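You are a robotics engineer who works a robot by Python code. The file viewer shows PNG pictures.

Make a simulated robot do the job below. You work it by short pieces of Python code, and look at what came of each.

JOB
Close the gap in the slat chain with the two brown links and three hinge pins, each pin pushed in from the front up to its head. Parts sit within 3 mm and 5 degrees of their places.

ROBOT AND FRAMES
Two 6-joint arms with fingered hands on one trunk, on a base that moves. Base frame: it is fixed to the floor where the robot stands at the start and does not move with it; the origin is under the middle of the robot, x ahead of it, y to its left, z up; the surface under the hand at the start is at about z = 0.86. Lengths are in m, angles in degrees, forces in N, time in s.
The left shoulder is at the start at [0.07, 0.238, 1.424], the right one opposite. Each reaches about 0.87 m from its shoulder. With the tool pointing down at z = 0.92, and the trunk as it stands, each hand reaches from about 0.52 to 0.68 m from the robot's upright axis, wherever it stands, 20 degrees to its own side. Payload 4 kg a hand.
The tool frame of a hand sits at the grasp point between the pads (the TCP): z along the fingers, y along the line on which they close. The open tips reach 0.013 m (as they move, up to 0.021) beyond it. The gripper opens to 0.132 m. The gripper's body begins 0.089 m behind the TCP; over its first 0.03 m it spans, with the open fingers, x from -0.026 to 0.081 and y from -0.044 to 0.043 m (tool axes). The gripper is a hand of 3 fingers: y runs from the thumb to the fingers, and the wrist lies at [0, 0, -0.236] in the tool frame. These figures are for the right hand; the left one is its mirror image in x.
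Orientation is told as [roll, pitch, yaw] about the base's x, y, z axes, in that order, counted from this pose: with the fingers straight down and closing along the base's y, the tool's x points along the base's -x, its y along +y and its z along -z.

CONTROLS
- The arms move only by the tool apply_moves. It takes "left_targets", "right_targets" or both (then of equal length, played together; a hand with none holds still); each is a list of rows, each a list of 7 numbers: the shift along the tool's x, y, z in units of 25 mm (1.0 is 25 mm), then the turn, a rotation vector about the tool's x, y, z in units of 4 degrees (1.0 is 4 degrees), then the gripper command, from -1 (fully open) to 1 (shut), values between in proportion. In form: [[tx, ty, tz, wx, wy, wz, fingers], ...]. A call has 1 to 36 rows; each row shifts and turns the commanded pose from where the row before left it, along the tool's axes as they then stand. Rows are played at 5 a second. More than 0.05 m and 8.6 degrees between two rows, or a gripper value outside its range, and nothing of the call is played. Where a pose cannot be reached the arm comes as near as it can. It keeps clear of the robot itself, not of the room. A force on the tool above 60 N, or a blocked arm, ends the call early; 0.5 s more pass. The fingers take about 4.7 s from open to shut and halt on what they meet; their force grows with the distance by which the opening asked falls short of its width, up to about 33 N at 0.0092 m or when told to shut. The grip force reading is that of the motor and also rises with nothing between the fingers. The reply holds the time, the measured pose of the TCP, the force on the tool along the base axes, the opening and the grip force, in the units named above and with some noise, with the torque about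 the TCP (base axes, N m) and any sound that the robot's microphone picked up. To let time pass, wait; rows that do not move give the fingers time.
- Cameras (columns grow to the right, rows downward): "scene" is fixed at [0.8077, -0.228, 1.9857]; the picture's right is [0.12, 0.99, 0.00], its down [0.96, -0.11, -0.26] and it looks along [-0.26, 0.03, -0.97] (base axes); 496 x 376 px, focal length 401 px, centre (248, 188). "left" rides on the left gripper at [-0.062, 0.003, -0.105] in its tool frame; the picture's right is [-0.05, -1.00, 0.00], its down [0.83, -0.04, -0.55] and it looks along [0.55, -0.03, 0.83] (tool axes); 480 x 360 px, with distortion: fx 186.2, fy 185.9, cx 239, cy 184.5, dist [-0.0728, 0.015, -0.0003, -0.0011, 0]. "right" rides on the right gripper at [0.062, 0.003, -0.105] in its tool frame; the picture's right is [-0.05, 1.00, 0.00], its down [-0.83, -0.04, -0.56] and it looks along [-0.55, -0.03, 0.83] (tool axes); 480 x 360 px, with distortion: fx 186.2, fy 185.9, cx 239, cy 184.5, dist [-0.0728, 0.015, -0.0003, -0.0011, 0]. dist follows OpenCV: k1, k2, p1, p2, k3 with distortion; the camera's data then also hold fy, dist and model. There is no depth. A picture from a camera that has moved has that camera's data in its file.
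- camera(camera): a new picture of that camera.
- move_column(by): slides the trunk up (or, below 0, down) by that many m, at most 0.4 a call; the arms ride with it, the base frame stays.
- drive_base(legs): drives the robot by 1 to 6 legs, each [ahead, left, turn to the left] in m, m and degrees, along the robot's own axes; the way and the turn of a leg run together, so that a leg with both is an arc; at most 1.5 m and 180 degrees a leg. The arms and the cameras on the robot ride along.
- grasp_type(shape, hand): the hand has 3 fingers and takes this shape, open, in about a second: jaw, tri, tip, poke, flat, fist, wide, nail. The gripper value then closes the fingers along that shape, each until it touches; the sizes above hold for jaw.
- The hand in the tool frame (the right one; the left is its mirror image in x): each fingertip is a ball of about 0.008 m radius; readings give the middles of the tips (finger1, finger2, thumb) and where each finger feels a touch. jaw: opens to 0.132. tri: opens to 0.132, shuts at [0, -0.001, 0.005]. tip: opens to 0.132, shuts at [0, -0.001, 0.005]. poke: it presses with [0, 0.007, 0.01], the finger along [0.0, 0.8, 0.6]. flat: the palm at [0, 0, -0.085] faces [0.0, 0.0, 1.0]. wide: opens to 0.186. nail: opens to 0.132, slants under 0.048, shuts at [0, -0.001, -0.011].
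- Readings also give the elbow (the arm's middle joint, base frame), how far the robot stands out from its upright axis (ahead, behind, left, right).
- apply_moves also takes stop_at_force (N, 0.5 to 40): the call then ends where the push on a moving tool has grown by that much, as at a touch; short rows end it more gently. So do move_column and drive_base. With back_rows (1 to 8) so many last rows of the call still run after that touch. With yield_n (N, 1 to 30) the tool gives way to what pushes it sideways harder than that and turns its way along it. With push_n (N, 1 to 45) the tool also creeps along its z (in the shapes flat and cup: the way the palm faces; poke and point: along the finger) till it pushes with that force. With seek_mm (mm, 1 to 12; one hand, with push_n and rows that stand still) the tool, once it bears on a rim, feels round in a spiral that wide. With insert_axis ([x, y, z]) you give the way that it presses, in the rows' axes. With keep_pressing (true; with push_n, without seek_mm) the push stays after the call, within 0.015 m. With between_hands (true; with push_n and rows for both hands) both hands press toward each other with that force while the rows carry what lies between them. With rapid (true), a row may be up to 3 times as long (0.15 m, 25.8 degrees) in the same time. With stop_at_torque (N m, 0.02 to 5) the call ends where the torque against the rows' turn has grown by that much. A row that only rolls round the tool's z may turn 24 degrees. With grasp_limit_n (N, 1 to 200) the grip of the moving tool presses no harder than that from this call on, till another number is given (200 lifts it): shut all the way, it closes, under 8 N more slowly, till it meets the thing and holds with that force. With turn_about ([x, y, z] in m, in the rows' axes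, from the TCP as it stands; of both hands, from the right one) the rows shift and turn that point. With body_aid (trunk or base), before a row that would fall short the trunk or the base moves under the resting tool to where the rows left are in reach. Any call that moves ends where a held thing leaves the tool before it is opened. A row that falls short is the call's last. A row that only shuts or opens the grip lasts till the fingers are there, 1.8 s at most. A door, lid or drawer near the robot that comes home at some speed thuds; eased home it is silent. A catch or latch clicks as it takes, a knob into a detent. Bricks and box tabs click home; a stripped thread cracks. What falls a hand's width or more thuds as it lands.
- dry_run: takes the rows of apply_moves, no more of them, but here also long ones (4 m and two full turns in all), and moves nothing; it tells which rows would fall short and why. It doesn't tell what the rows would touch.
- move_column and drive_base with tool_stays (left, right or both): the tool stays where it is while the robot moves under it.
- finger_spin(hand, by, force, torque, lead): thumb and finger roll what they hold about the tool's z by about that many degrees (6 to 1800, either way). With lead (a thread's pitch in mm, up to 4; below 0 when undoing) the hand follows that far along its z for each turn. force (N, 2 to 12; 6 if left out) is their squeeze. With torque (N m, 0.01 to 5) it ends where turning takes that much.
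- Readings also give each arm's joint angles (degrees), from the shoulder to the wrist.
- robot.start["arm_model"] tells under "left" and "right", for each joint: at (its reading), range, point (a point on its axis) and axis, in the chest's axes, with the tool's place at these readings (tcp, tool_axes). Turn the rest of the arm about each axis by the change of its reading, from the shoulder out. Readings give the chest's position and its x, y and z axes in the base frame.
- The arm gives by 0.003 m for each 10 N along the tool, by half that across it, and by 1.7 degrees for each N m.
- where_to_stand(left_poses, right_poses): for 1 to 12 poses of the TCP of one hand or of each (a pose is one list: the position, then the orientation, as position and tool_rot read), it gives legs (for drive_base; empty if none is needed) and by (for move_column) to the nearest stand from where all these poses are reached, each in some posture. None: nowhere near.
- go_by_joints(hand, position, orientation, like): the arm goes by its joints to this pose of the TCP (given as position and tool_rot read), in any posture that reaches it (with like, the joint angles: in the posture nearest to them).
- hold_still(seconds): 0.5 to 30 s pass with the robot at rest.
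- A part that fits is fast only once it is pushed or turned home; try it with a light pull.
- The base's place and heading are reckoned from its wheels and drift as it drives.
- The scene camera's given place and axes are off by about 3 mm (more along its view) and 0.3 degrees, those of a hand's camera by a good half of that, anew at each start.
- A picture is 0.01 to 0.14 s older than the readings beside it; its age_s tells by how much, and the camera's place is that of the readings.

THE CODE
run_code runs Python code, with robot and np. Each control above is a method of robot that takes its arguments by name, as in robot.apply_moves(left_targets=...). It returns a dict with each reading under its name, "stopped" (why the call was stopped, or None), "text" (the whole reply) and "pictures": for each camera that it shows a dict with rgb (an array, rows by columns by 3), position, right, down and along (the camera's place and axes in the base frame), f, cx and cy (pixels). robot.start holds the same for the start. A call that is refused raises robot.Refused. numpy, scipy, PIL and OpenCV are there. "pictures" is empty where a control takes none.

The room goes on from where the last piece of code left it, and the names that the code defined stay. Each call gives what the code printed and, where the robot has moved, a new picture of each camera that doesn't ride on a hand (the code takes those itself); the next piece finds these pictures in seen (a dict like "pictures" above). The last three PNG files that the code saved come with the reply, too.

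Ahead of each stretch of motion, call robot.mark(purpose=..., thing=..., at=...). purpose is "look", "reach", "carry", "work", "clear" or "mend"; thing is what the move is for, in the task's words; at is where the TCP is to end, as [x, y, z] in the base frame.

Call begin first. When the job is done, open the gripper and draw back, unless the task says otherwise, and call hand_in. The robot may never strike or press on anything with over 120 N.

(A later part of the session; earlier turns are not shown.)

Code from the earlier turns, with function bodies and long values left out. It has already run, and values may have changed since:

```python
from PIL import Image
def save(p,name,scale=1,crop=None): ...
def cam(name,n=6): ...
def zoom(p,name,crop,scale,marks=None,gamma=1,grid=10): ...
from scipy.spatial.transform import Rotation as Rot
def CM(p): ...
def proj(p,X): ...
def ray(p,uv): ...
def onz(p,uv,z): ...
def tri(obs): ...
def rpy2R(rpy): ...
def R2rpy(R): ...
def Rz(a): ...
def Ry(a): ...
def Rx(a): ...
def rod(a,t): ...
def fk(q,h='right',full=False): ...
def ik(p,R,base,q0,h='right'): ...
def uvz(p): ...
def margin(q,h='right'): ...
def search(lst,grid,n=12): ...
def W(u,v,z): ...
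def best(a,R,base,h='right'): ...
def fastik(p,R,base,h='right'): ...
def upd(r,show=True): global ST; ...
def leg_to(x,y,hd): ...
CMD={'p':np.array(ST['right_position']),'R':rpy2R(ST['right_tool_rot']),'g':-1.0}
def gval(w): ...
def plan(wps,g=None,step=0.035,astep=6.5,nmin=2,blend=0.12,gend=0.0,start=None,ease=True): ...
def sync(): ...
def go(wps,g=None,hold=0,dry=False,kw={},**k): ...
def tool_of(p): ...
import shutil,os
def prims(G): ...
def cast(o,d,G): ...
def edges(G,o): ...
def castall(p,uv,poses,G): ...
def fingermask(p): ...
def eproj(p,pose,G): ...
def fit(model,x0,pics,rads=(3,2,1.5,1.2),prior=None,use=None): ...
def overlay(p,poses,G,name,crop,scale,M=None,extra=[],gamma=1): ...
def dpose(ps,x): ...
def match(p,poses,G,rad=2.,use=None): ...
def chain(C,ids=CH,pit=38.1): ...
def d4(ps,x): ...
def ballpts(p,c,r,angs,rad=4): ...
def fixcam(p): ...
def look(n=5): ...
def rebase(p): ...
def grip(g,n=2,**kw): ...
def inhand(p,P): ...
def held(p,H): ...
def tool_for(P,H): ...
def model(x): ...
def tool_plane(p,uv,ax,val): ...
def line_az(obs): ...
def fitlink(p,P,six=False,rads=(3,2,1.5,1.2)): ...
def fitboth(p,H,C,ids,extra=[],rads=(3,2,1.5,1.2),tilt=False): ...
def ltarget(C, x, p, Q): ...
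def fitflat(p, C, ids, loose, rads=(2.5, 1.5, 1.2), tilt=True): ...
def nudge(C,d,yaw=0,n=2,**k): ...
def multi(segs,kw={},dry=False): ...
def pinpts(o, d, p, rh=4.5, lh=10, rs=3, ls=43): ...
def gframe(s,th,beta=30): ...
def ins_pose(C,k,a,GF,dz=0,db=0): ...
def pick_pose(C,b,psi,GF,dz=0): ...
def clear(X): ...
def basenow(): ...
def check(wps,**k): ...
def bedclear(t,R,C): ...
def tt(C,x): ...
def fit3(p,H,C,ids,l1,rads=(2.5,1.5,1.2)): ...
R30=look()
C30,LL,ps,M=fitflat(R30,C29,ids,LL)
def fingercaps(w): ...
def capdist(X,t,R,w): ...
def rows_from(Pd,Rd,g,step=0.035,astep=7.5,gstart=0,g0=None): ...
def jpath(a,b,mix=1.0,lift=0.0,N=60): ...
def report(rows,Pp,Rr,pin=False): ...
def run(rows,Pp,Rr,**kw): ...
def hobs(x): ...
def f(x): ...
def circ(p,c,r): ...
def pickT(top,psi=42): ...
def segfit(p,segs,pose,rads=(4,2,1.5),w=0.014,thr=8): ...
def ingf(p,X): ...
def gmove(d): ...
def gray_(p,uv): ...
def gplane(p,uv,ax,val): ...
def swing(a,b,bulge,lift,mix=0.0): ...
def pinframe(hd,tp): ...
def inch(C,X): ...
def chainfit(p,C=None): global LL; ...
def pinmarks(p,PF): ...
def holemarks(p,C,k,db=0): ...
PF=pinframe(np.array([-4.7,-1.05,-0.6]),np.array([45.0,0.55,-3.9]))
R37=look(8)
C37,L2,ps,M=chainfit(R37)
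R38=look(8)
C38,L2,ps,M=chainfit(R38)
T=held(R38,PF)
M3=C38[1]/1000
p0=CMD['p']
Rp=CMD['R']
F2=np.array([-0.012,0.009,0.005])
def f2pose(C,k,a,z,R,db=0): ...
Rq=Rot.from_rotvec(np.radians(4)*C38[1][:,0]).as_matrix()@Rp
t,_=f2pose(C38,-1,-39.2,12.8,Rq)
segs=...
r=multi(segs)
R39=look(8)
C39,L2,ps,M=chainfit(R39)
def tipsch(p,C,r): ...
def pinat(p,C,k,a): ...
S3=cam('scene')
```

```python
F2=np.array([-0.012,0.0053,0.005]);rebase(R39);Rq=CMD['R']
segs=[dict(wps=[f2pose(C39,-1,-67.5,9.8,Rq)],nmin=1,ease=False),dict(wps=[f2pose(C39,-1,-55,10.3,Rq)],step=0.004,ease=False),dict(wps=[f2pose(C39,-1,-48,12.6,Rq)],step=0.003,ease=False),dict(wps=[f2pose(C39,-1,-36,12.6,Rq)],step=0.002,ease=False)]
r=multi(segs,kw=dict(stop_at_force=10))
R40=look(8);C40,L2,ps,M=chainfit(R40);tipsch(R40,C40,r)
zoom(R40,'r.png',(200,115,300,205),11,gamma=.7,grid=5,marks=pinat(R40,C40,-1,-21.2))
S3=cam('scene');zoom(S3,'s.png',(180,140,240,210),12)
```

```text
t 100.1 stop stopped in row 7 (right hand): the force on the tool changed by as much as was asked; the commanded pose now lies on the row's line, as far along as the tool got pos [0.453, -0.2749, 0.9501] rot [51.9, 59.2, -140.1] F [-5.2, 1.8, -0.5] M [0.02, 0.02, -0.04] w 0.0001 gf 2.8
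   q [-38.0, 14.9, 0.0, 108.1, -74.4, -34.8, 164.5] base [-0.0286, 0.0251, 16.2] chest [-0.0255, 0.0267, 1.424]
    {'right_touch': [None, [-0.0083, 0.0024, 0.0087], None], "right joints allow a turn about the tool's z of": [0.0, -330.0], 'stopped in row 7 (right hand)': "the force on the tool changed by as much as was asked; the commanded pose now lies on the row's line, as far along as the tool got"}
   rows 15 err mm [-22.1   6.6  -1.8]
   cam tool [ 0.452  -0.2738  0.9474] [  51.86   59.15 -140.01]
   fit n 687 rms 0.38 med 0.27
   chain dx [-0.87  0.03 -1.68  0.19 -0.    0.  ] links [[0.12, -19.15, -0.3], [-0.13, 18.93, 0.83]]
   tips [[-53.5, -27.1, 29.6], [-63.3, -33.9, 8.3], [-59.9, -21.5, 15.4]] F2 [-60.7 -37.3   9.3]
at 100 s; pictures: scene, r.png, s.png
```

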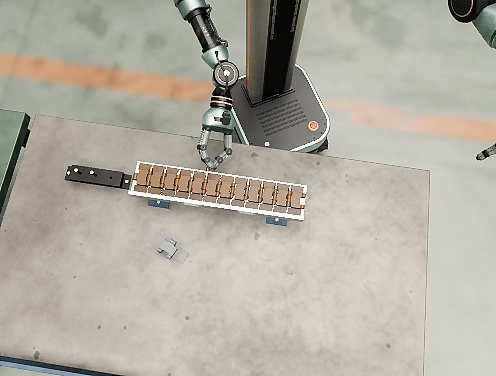

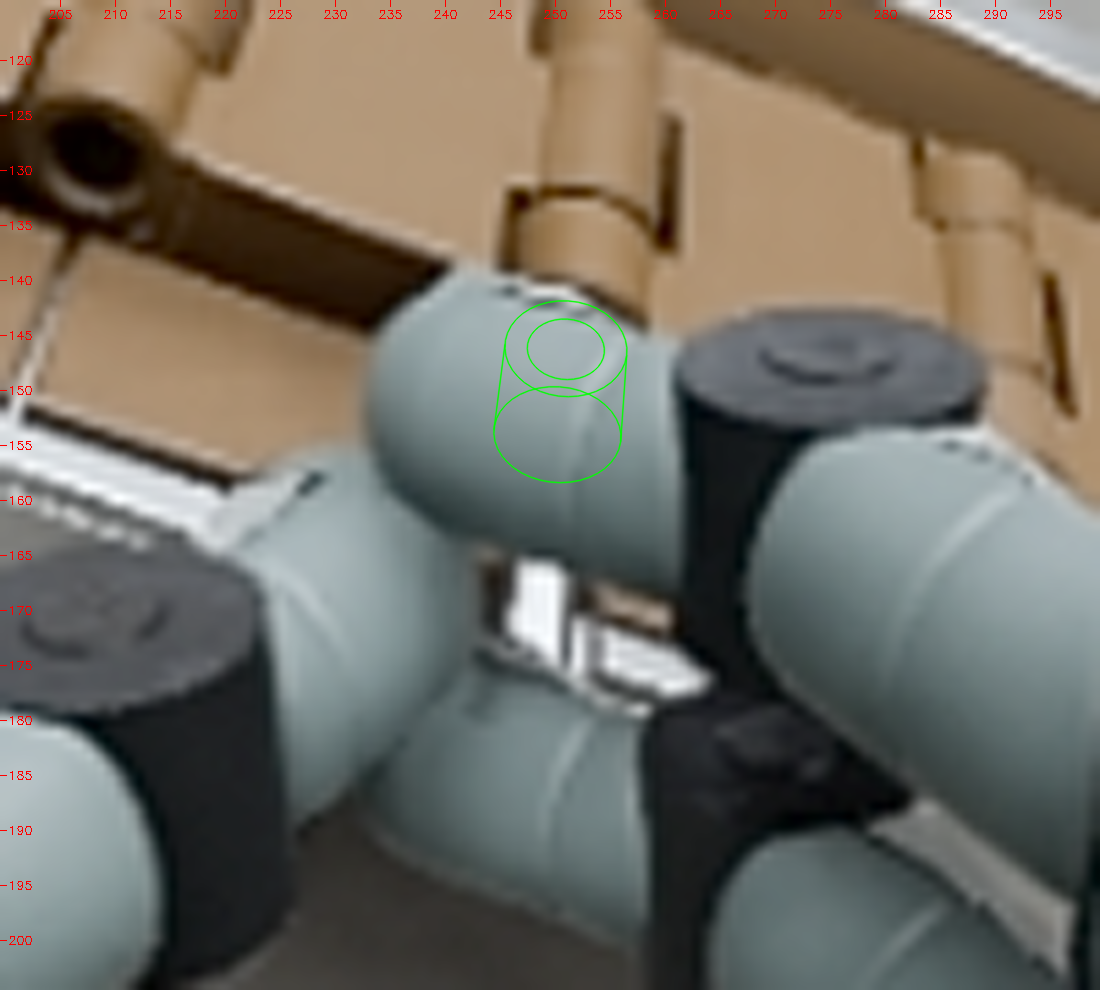

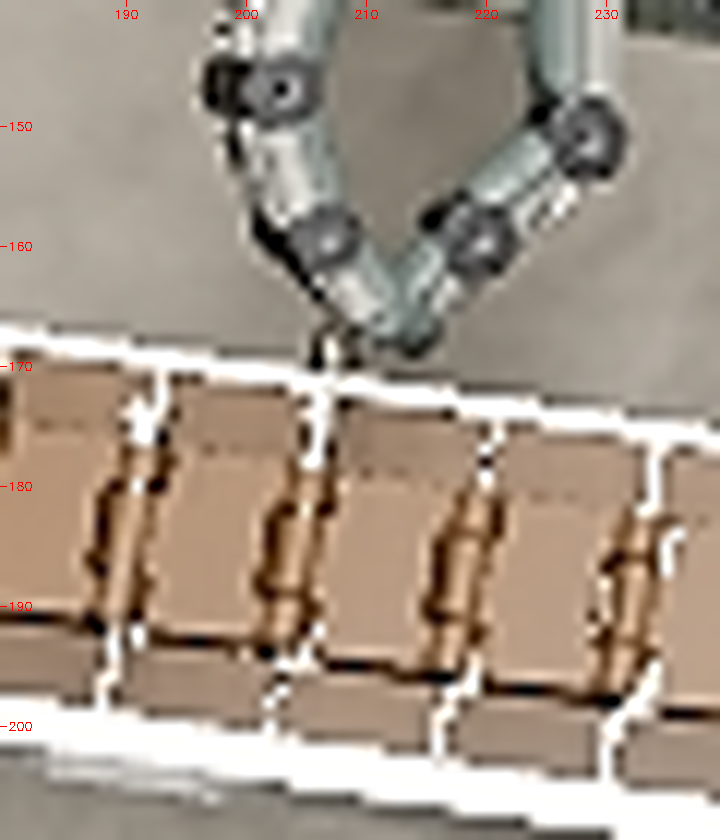

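```python
rebase(R40);M3=C40[1]/1000;p0=CMD['p']
r=go([(p0+M3@[0,-0.5,3.5],None)],nmin=4,ease=False,kw=dict(stop_at_force=8))
R41=look(8);C41,L2,ps,M=chainfit(R41);tipsch(R41,C41,r)
zoom(R41,'r.png',(200,115,300,205),11,gamma=.7,grid=5,marks=pinat(R41,C41,-1,-45.5))
S3=cam('scene');zoom(S3,'s.png',(180,140,240,210),12)
```

```text
t 101.4 stop None pos [0.4533, -0.2764, 0.9516] rot [51.9, 59.2, -140.1] F [-4.0, 1.9, -0.8] M [0.0, 0.06, -0.01] w 0.0001 gf 3.1
   q [-38.3, 15.3, 0.0, 108.6, -73.9, -35.0, 164.2] base [-0.0286, 0.0251, 16.2] chest [-0.0254, 0.0263, 1.424]
    {'right_touch': [None, [-0.0089, 0.0018, 0.008], None], "right joints allow a turn about the tool's z of": [0.0, -330.0]}
   rows 4 err mm [ 1.4 -2.1  0.7]
   cam tool [ 0.4514 -0.2743  0.9502] [  51.71   59.18 -140.24]
   fit n 671 rms 0.37 med 0.27
   chain dx [-1.44  0.22 -0.9   0.04 -0.   -0.  ] links [[-0.01, -19.29, -0.43], [-0.2, 18.86, 0.95]]
   tips [[-54.0, -27.2, 31.5], [-63.1, -34.9, 10.4], [-60.5, -22.5, 17.6]] F2 [-60.5 -38.3  11.4]
at 101 s; pictures: scene, r.png, s.png
```

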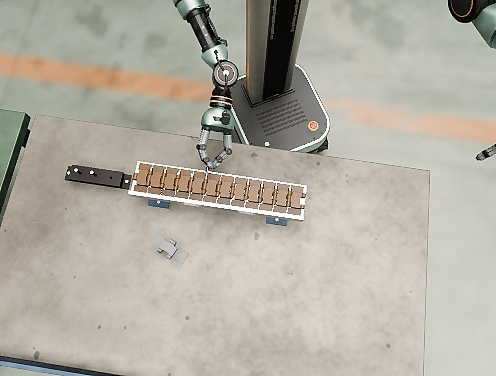

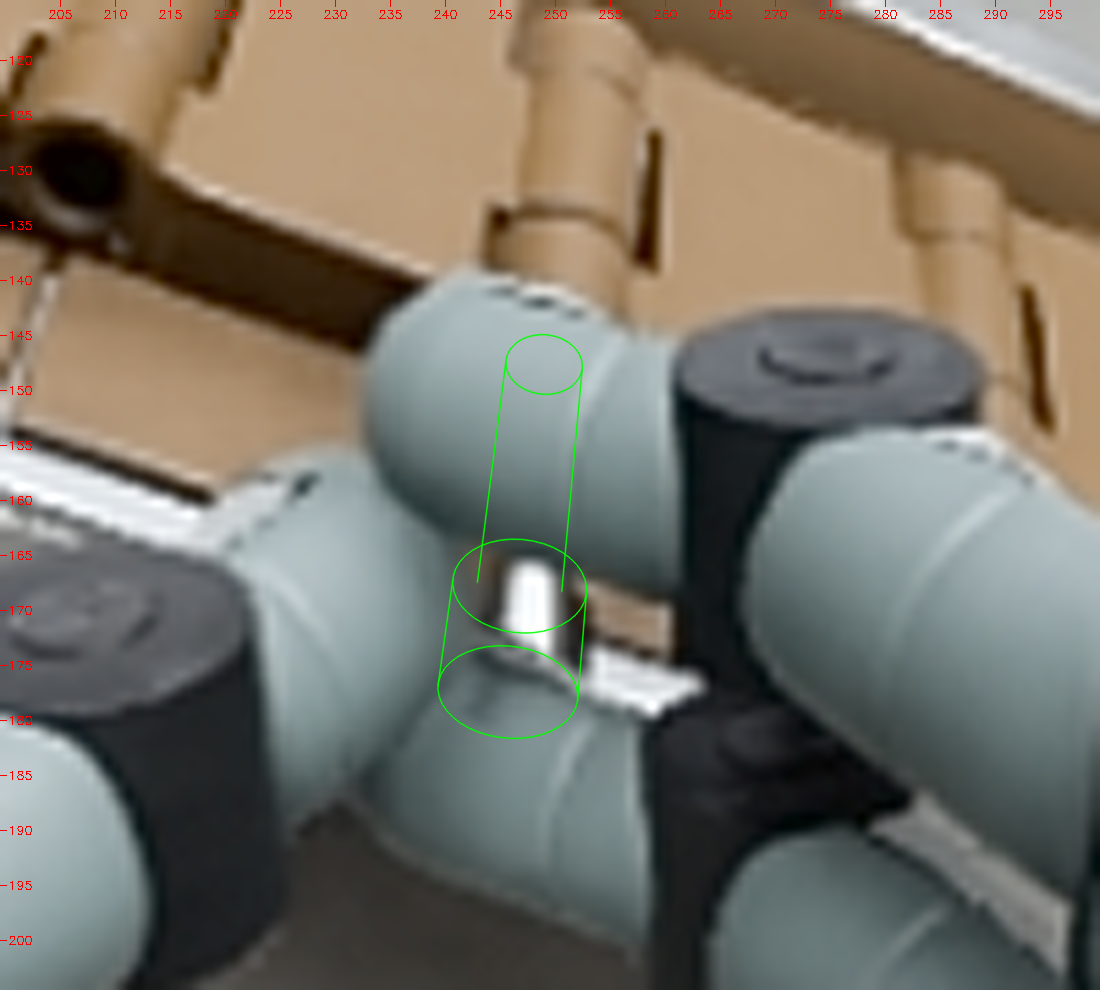

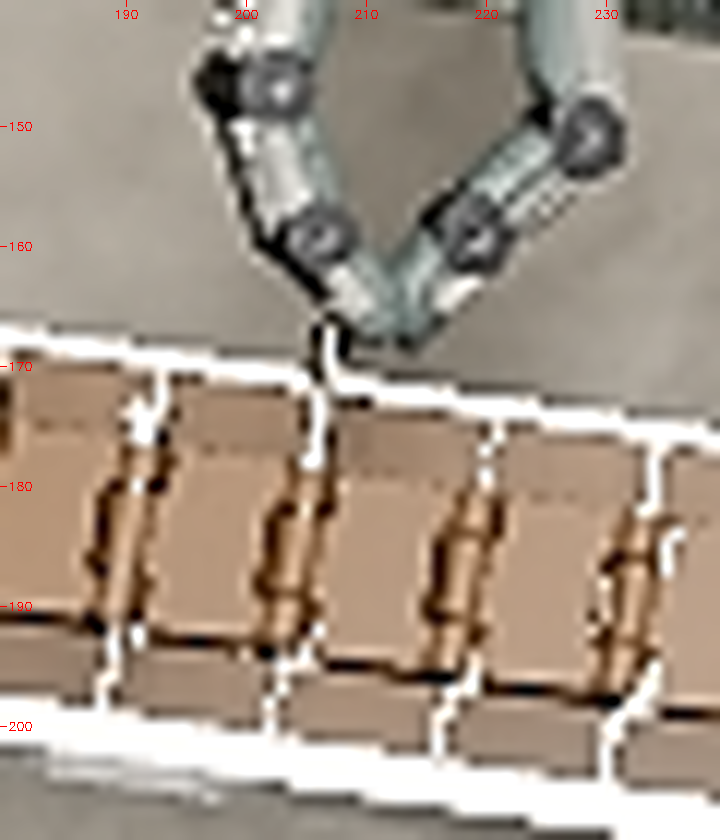

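```python
def lines(p,C,az): return [proj(p,[dpose(C,[a,b,z,0,0,0])[0] for b in np.linspace(-100,60,12)]) for a,z in az]
zoom(R41,'r.png',(150,105,235,185),12,gamma=.8,grid=5,marks=[l[6:8] for l in lines(R41,C41,[(-45.5,4),(-42,4)])])
zoom(R30,'r2.png',(265,60,305,130),14,gamma=2,grid=5,marks=[l[2:4] for l in lines(R30,C30,[(-45.5,4),(-42,4)])])
ims=[]
for p,C in ((R39,C39),(R40,C40),(R41,C41)):
    zoom(p,'tmp.png',(234,158,264,186),15,gamma=.6,grid=5,marks=pinat(p,C,-1,-45.5)[:4]);a=np.array(Image.open('tmp.png'))
    zoom(p,'tmp.png',(234,158,264,186),15,gamma=.6,grid=5);ims.append(np.vstack([a,np.array(Image.open('tmp.png'))]))
os.remove('tmp.png');Image.fromarray(np.hstack(ims)).save('r3.png')
```

```text
at 101 s; pictures: r.png, r2.png, r3.png
```

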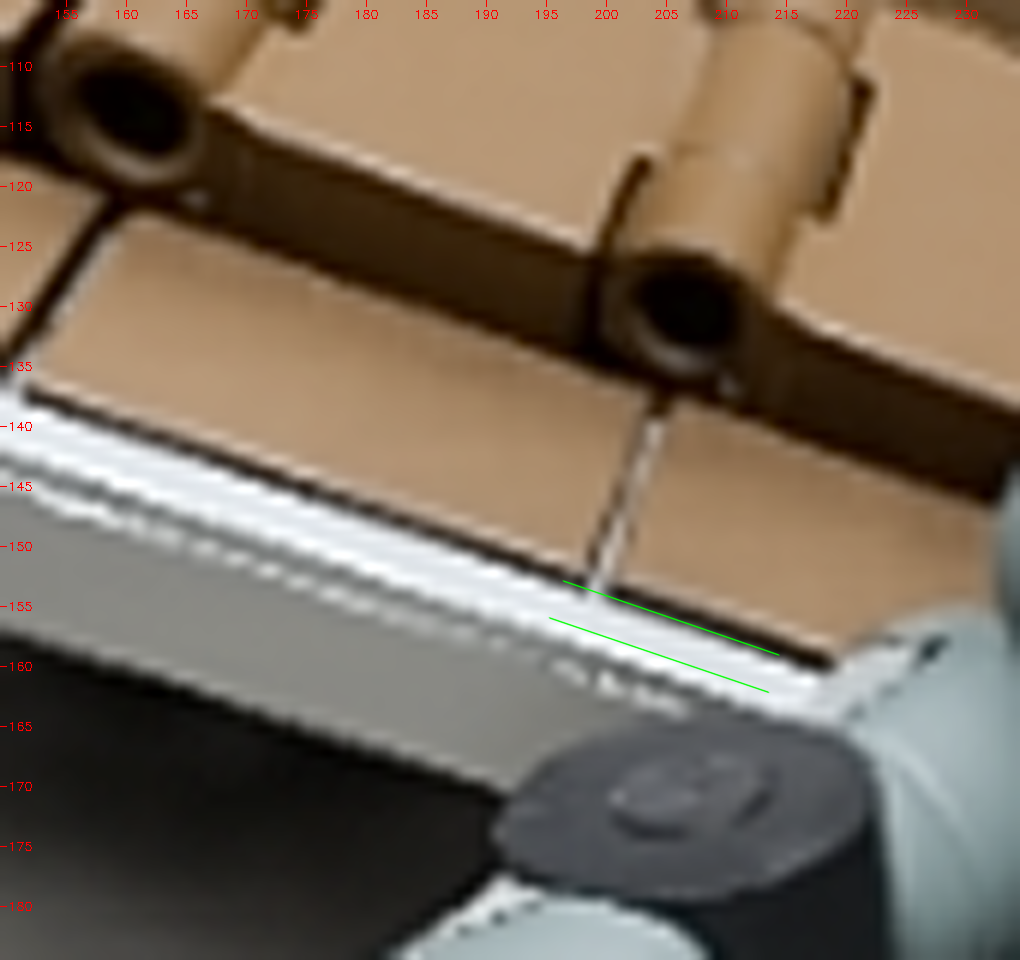

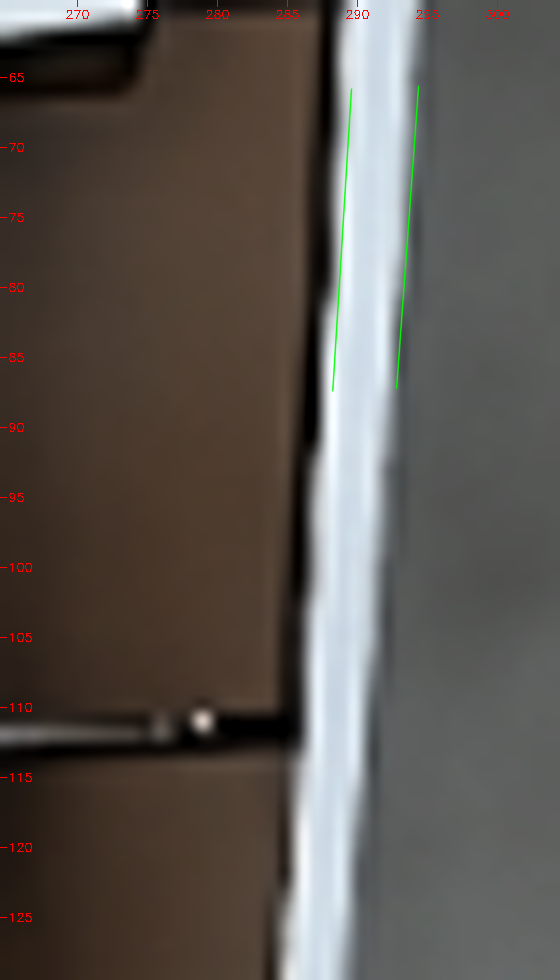

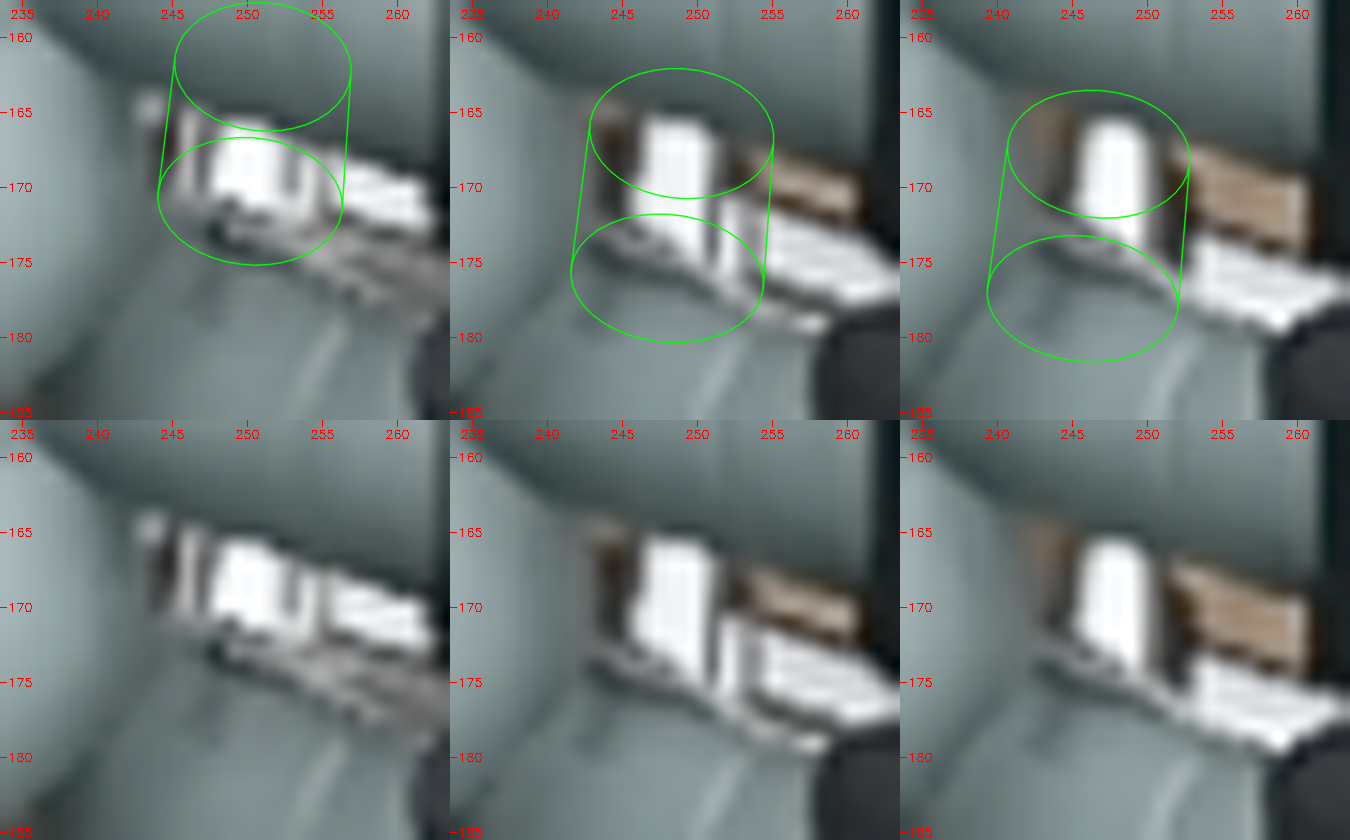

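```python
rebase(R41);p0=CMD['p']
r=go([(p0+M3@[0,0,2.0],None)],nmin=3,ease=False,hold=3);print(np.array(r['right_mean force'])@C41[1])
R42=look(8);C42,L2,ps,M=chainfit(R42);tipsch(R42,C42,r)
ims=[]
for p,C in ((R40,C40),(R41,C41),(R42,C42)):
    zoom(p,'tmp.png',(234,158,264,186),15,gamma=.6,grid=5,marks=pinat(p,C,-1,-45.5)[:4]);a=np.array(Image.open('tmp.png'))
    zoom(p,'tmp.png',(234,158,264,186),15,gamma=.6,grid=5);ims.append(np.vstack([a,np.array(Image.open('tmp.png'))]))
os.remove('tmp.png');Image.fromarray(np.hstack(ims)).save('r3.png')
S3=cam('scene');zoom(S3,'s.png',(180,140,240,210),12)
```

```text
t 102.7 stop None pos [0.4556, -0.2751, 0.9551] rot [52.1, 59.4, -139.7] F [-0.6, -0.2, 0.3] M [0.01, -0.01, -0.02] w 0.0001 gf 3.2
   q [-38.3, 15.5, 0.0, 109.1, -73.4, -35.2, 163.8] base [-0.0286, 0.0251, 16.2] chest [-0.0252, 0.027, 1.4233]
    {'left_mean force': [0.06, 0.48, -0.17], 'right_mean force': [-0.22, 0.06, 0.34], "right joints allow a turn about the tool's z of": [10.0, -330.0]}
   rows 6 err mm [ 4.2 -0.8  2.9]
[-0.228  0.     0.34 ]
   cam tool [ 0.4547 -0.2753  0.9526] [  52.01   59.27 -139.82]
   fit n 608 rms 0.4 med 0.28
   chain dx [ 0.11 -0.09 -1.4   0.15 -0.   -0.  ] links [[0.29, -18.48, 0.06], [-0.28, 19.1, 0.61]]
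   tips [[-52.7, -27.0, 34.5], [-60.3, -37.0, 14.1], [-58.0, -23.5, 20.5]] F2 [-58.7 -38.   14.2]
at 103 s; pictures: scene, r3.png, s.png
```

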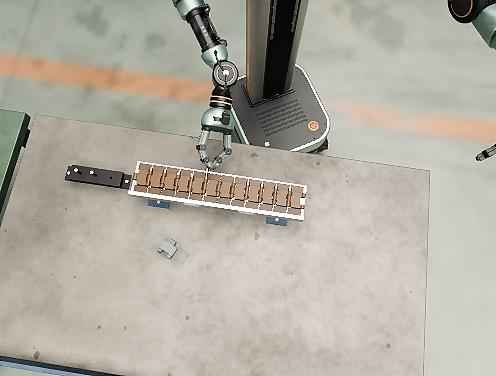

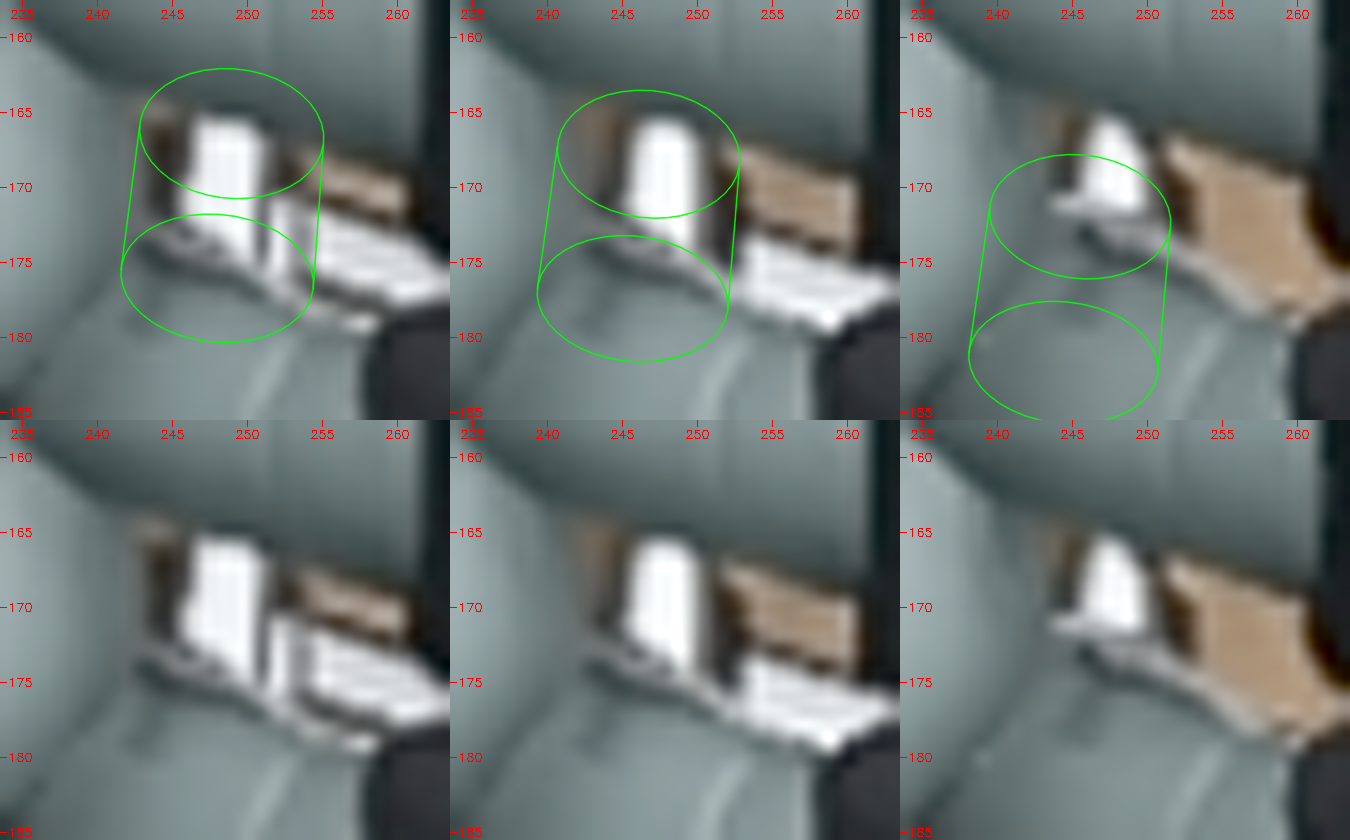

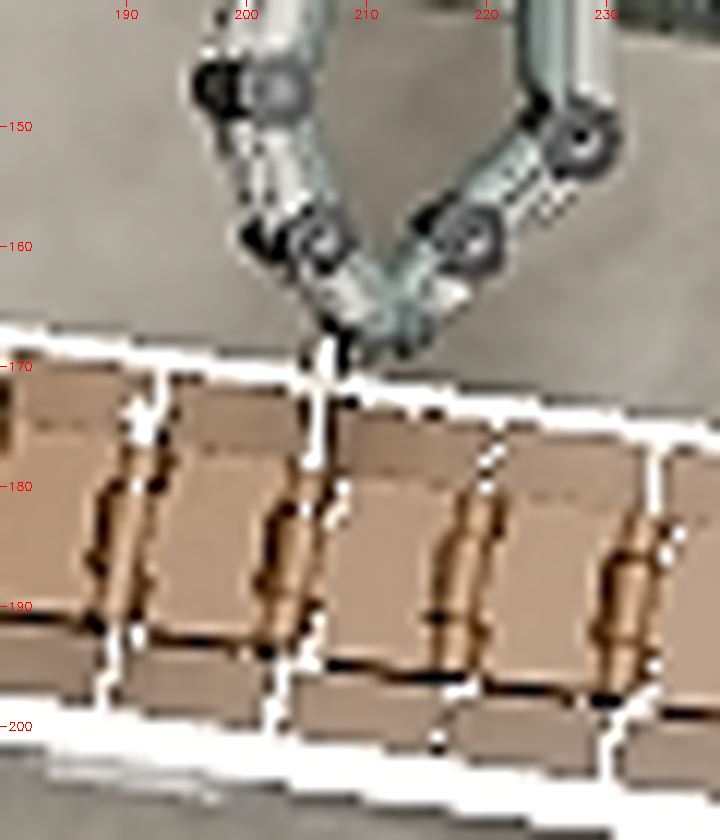

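```python
F2=np.array(r['right_fingertips'][1])*0.6+F2*0.4;print(F2);rebase(R42);Rq=CMD['R']
segs=[dict(wps=[f2pose(C42,-1,-59.5,12.3,Rq,-1.2)],nmin=1,ease=False),dict(wps=[f2pose(C42,-1,-50,12.5,Rq,-0.3)],step=0.0025,ease=False),dict(wps=[f2pose(C42,-1,-35,12.5,Rq,-0.3)],step=0.002,ease=False)]
r=multi(segs,kw=dict(stop_at_force=7))
R43=look(8);C43,L2,ps,M=chainfit(R43);tipsch(R43,C43,r)
zoom(R43,'r.png',(200,115,300,205),11,gamma=.7,grid=5,marks=pinat(R43,C43,-1,-21.2))
S3=cam('scene');zoom(S3,'s.png',(180,140,240,210),12)
```

```text
[-0.0121  0.0046  0.0041]
t 104.4 stop stopped in row 6 (right hand): the force on the tool changed by as much as was asked; the commanded pose now lies on the row's line, as far along as the tool got pos [0.4564, -0.2773, 0.9528] rot [52.1, 59.2, -140.0] F [-3.8, 1.8, 0.4] M [-0.01, 0.05, -0.03] w 0.0001 gf 3.5
   q [-37.9, 16.1, 0.0, 108.5, -72.7, -35.2, 163.7] base [-0.0286, 0.0251, 16.2] chest [-0.0253, 0.0266, 1.4229]
    {"right joints allow a turn about the tool's z of": [10.0, -330.0], 'stopped in row 6 (right hand)': "the force on the tool changed by as much as was asked; the commanded pose now lies on the row's line, as far along as the tool got"}
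   rows 13 err mm [-21.8   5.5   1.8]
   cam tool [ 0.4565 -0.2775  0.9532] [  51.73   59.17 -140.18]
   fit n 612 rms 0.4 med 0.26
   chain dx [-0.38 -0.34  0.42  0.06  0.   -0.  ] links [[0.42, -18.32, 0.3], [-0.33, 19.38, -0.01]]
   tips [[-49.7, -28.4, 33.3], [-58.5, -36.8, 12.2], [-55.0, -24.8, 19.2]] F2 [-56.8 -38.8  12.9]
at 104 s; pictures: scene, r.png, s.png
```

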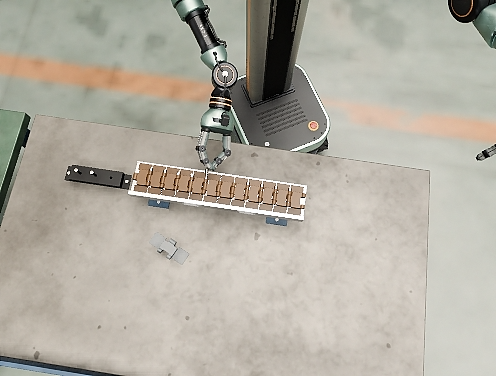

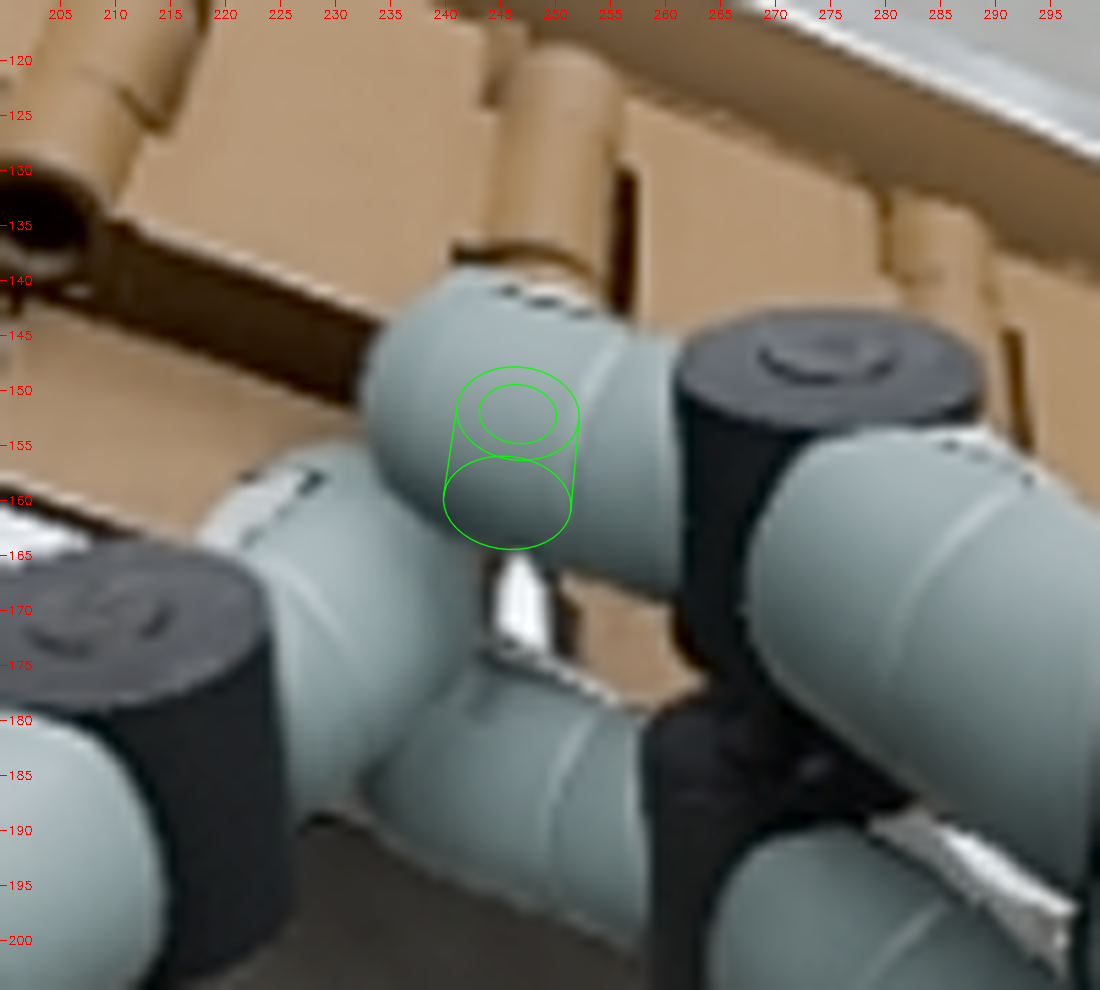

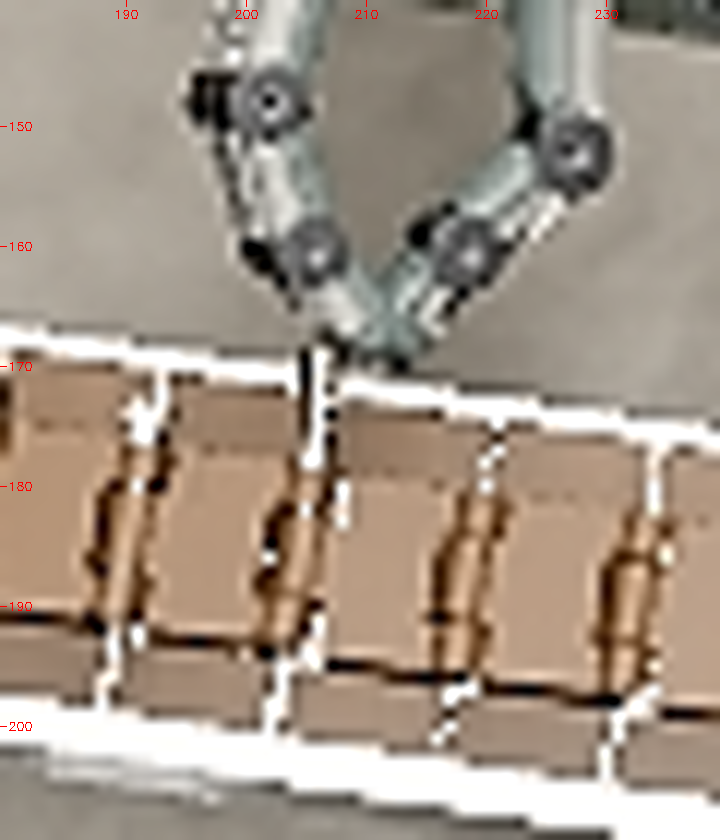

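```python
rebase(R43);p0=CMD['p']
r=go([(p0+M3@[0,0,1.6],None)],nmin=3,ease=False,hold=2);print(np.array(r['right_mean force'])@C41[1])
R44=look(8);C44,L2,ps,M=chainfit(R44);tipsch(R44,C44,r)
zoom(R44,'r.png',(200,110,300,200),11,gamma=.7,grid=5,marks=pinat(R44,C44,-1,-41.3))
S3=cam('scene');zoom(S3,'s.png',(180,140,240,210),12)
```

```text
t 105.5 stop None pos [0.459, -0.2783, 0.9551] rot [52.1, 59.3, -139.7] F [-0.8, 0.1, 0.7] M [-0.02, -0.01, 0.0] w 0.0001 gf 3.0
   q [-38.0, 16.4, 0.0, 109.0, -72.3, -35.4, 163.4] base [-0.0285, 0.0251, 16.2] chest [-0.025, 0.0257, 1.4246]
    {'left_mean force': [-0.11, 0.1, 0.12], 'right_mean force': [-0.35, 0.37, 0.24], "right joints allow a turn about the tool's z of": [10.0, -330.0]}
   rows 5 err mm [ 2.5 -0.8  0.3]
[-0.435   0.2649  0.24  ]
   cam tool [ 0.4576 -0.2784  0.9534] [  51.97   59.27 -139.9 ]
   fit n 576 rms 0.41 med 0.28
   chain dx [-0.6  -0.83 -1.65  0.07 -0.   -0.  ] links [[-0.07, -18.0, 0.23], [-0.3, 19.78, 0.21]]
   tips [[-48.2, -28.5, 35.6], [-55.2, -38.7, 15.5], [-53.5, -24.7, 21.8]] F2 [-55.2 -38.9  15.2]
at 106 s; pictures: scene, r.png, s.png
```

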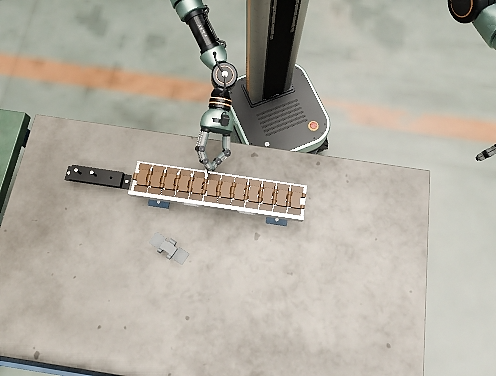

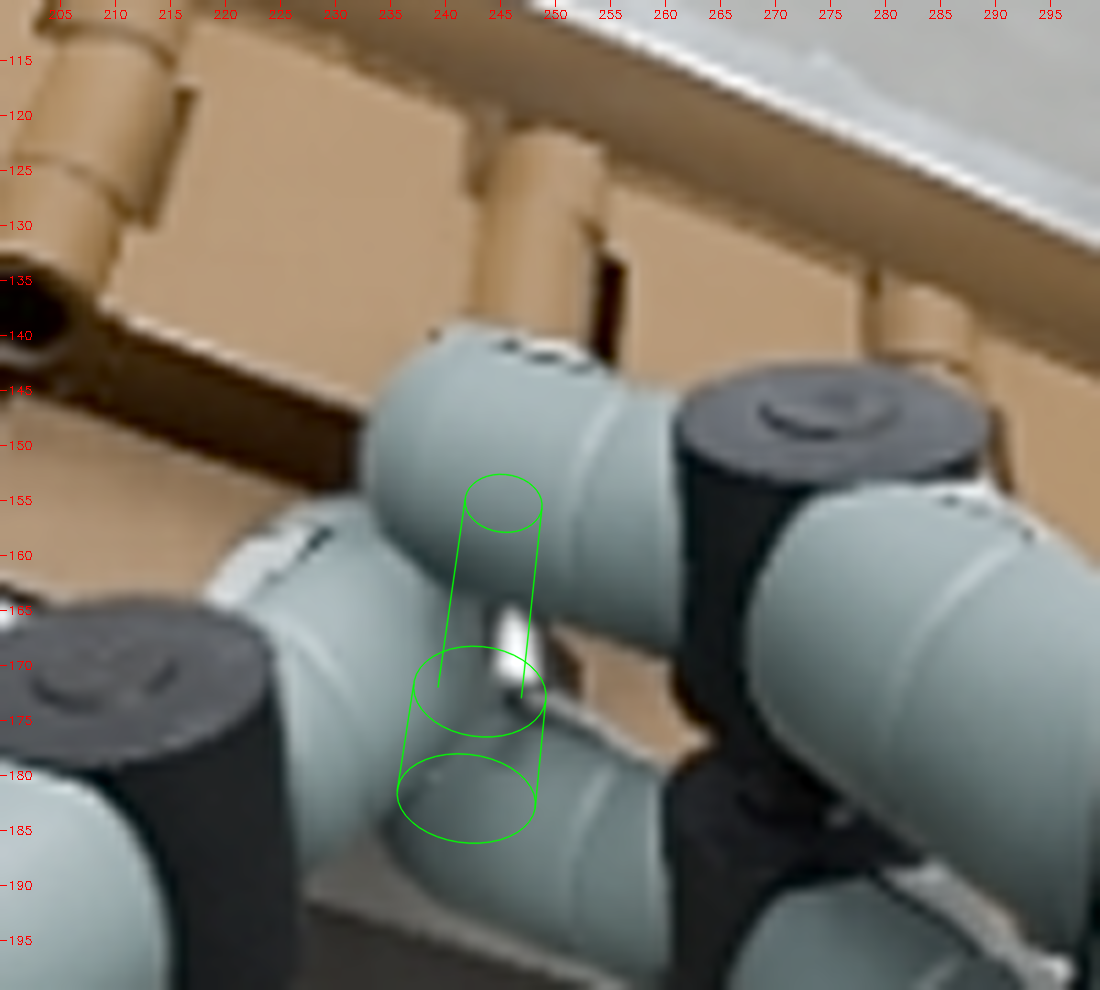

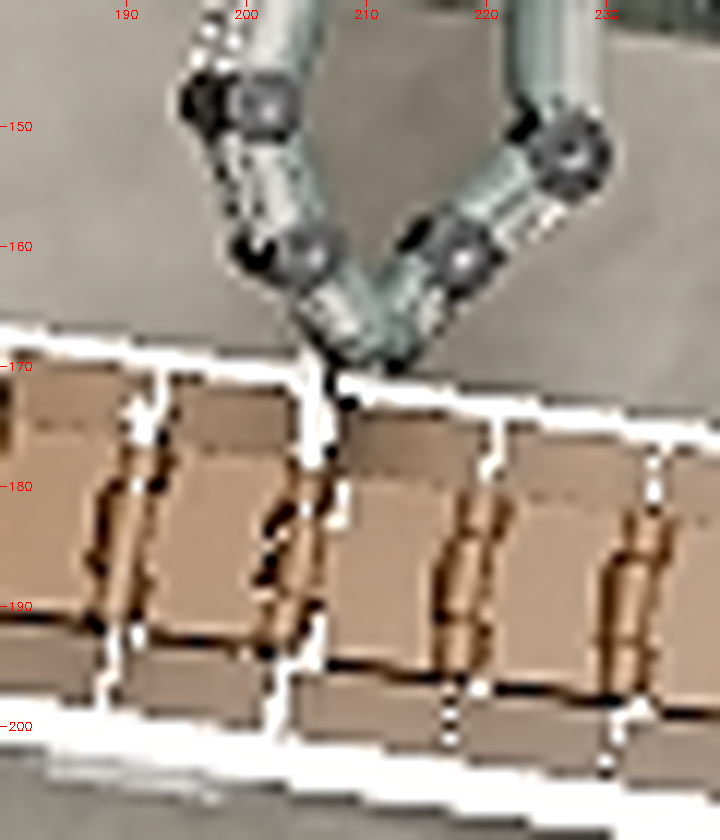

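```python
rebase(R44);Rq=CMD['R']
segs=[dict(wps=[f2pose(C44,-1,-57.5,12.6,Rq,-3.0)],nmin=2,ease=False),dict(wps=[f2pose(C44,-1,-50,12.4,Rq,-1.3)],step=0.002,ease=False),dict(wps=[f2pose(C44,-1,-35,12.4,Rq,-1.3)],step=0.002,ease=False)]
r=multi(segs,kw=dict(stop_at_force=7))
R45=look(8);C45,L2,ps,M=chainfit(R45);tipsch(R45,C45,r)
zoom(R45,'r.png',(200,115,300,205),11,gamma=.7,grid=5,marks=pinat(R45,C45,-1,-21.2))
S3=cam('scene');zoom(S3,'s.png',(180,140,240,210),12)
```

```text
t 108.7 stop None pos [0.4747, -0.2825, 0.9518] rot [52.1, 59.2, -139.8] F [-4.8, 0.4, 1.2] M [0.01, 0.03, -0.03] w 0.0001 gf 3.3
   q [-35.0, 17.8, 0.0, 106.4, -69.8, -35.2, 162.4] base [-0.0287, 0.0251, 16.1] chest [-0.0271, 0.0276, 1.4238]
    {'right_touch': [None, [-0.0096, -0.0002, 0.0094], None], "right joints allow a turn about the tool's z of": [10.0, -330.0]}
   rows 14 err mm [-2.3  1.7  1.2]
   cam tool [ 0.4754 -0.2827  0.9502] [  51.8    59.12 -140.21]
   fit n 504 rms 0.4 med 0.21
   chain dx [-0.31  0.05 -0.86 -0.14  0.   -0.  ] links [[0.14, -18.99, -0.57], [-0.11, 19.67, 0.41]]
   tips [[-30.2, -29.0, 31.5], [-37.0, -37.1, 10.5], [-35.5, -25.2, 17.7]] F2 [-37.2 -39.4  11.2]
at 110 s; pictures: scene, r.png, s.png
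```

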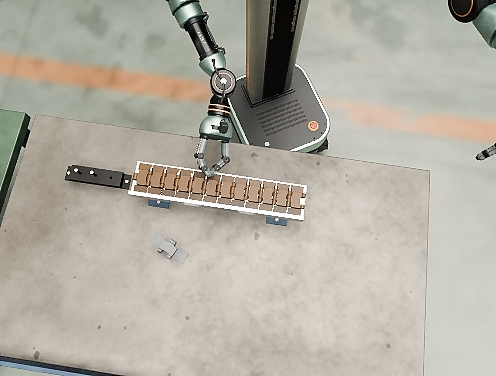

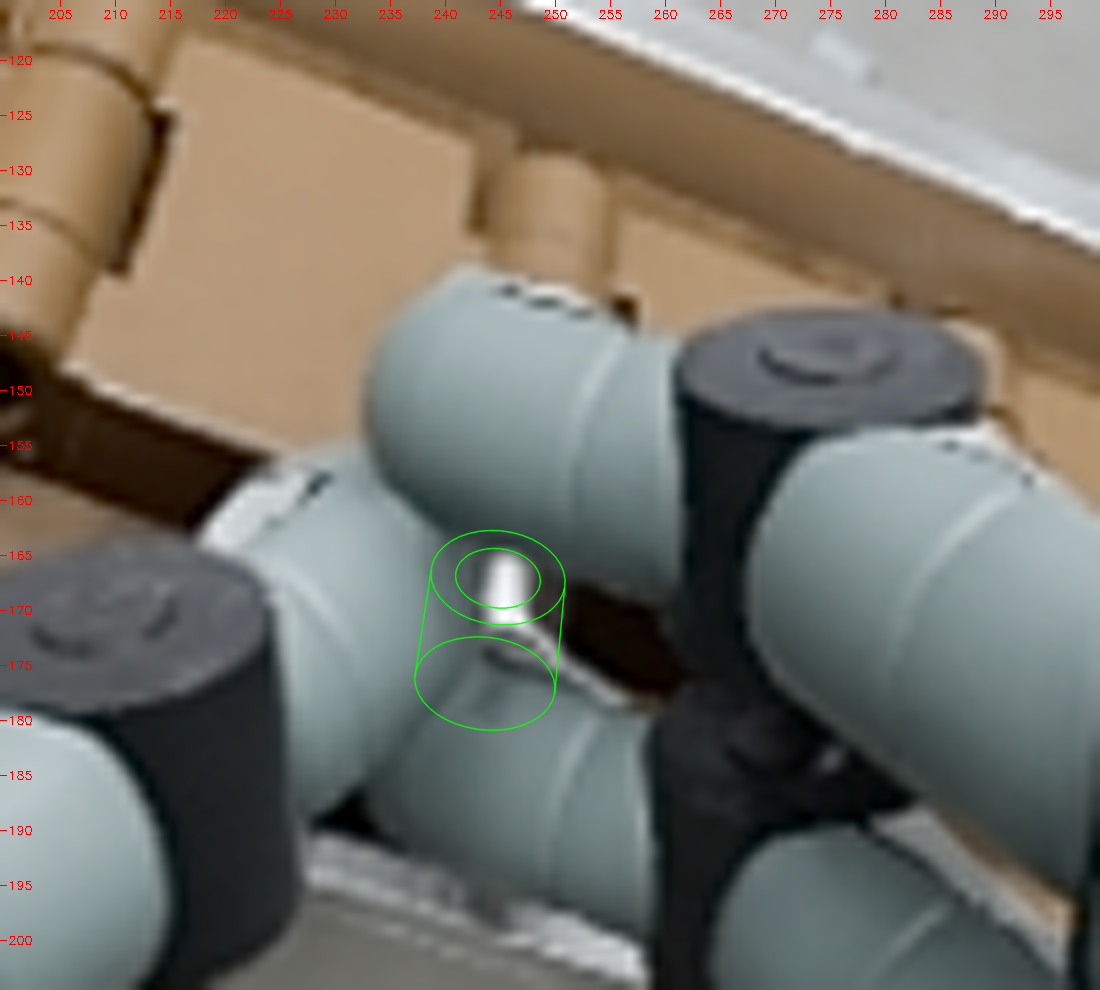

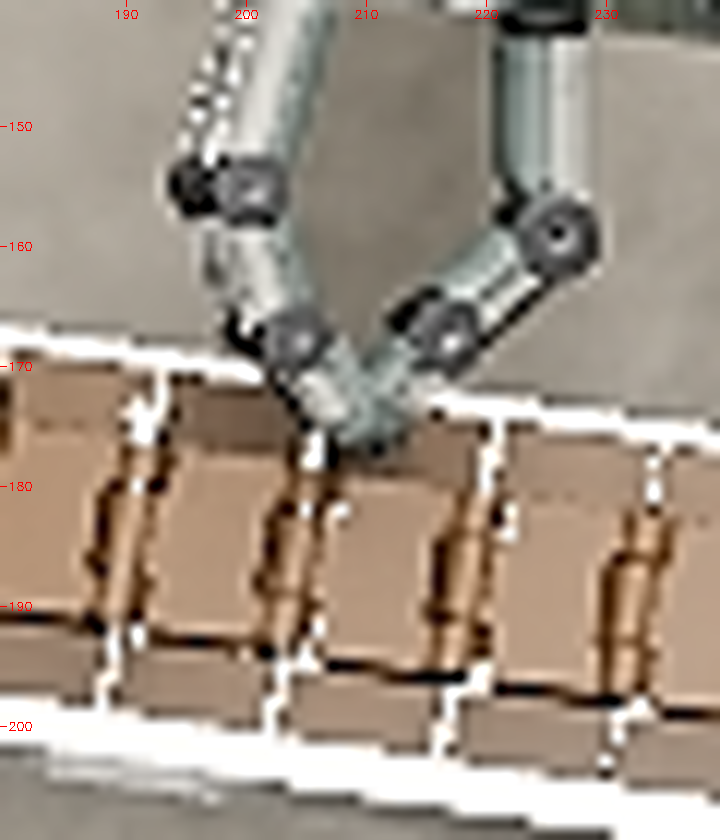

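```python
rebase(R45);p0=CMD['p']
r=go([(p0+M3@[4.5,-1.0,0.5],None)],nmin=4,ease=False,hold=2,kw=dict(stop_at_force=14));print(r['text'][-200:])
R46=look(8);C46,L2,ps,M=chainfit(R46);tipsch(R46,C46,r)
zoom(R46,'r.png',(200,115,300,205),11,gamma=.7,grid=5,marks=pinat(R46,C46,-1,-21.2))
```

```text
t 111.2 stop None pos [0.4762, -0.2857, 0.9515] rot [51.9, 59.1, -140.1] F [-8.3, 2.3, 2.7] M [-0.01, 0.12, -0.01] w 0.0001 gf 2.2
   q [-34.8, 18.3, 0.0, 106.4, -68.9, -35.3, 162.0] base [-0.0287, 0.0251, 16.2] chest [-0.0273, 0.0275, 1.4227]
    {'left_mean force': [0.23, -0.09, -0.09], 'right_mean force': [-9.17, 2.08, 1.89], 'right_touch': [None, [-0.0092, -0.0016, 0.0086], None], "right joints allow a turn about the tool's z of": [10.0, -330.0]}
   rows 6 err mm [-3.3 -0.9  0.8]
g: [-0.0287, 0.0251, 16.2]
stands out: [0.742, 0.251, 0.322, 0.466]
chest position: [-0.0273, 0.0275, 1.4227]
chest axes: [[0.9615, 0.2748, -0.0003], [-0.2748, 0.9615, -0.0006], [0.0001, 0.0007, 1.0]]
   cam tool [ 0.4768 -0.2852  0.9511] [  51.77   59.02 -140.17]
   fit n 480 rms 0.38 med 0.21
   chain dx [ 0.55 -0.56 -0.39 -0.   -0.   -0.  ] links [[0.04, -19.01, -1.05], [-0.2, 19.66, 0.25]]
   tips [[-28.6, -30.4, 32.2], [-38.9, -37.1, 11.5], [-34.7, -26.3, 18.2]] F2 [-36.2 -40.8  11.6]
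at 111 s; pictures: scene, r.png
```

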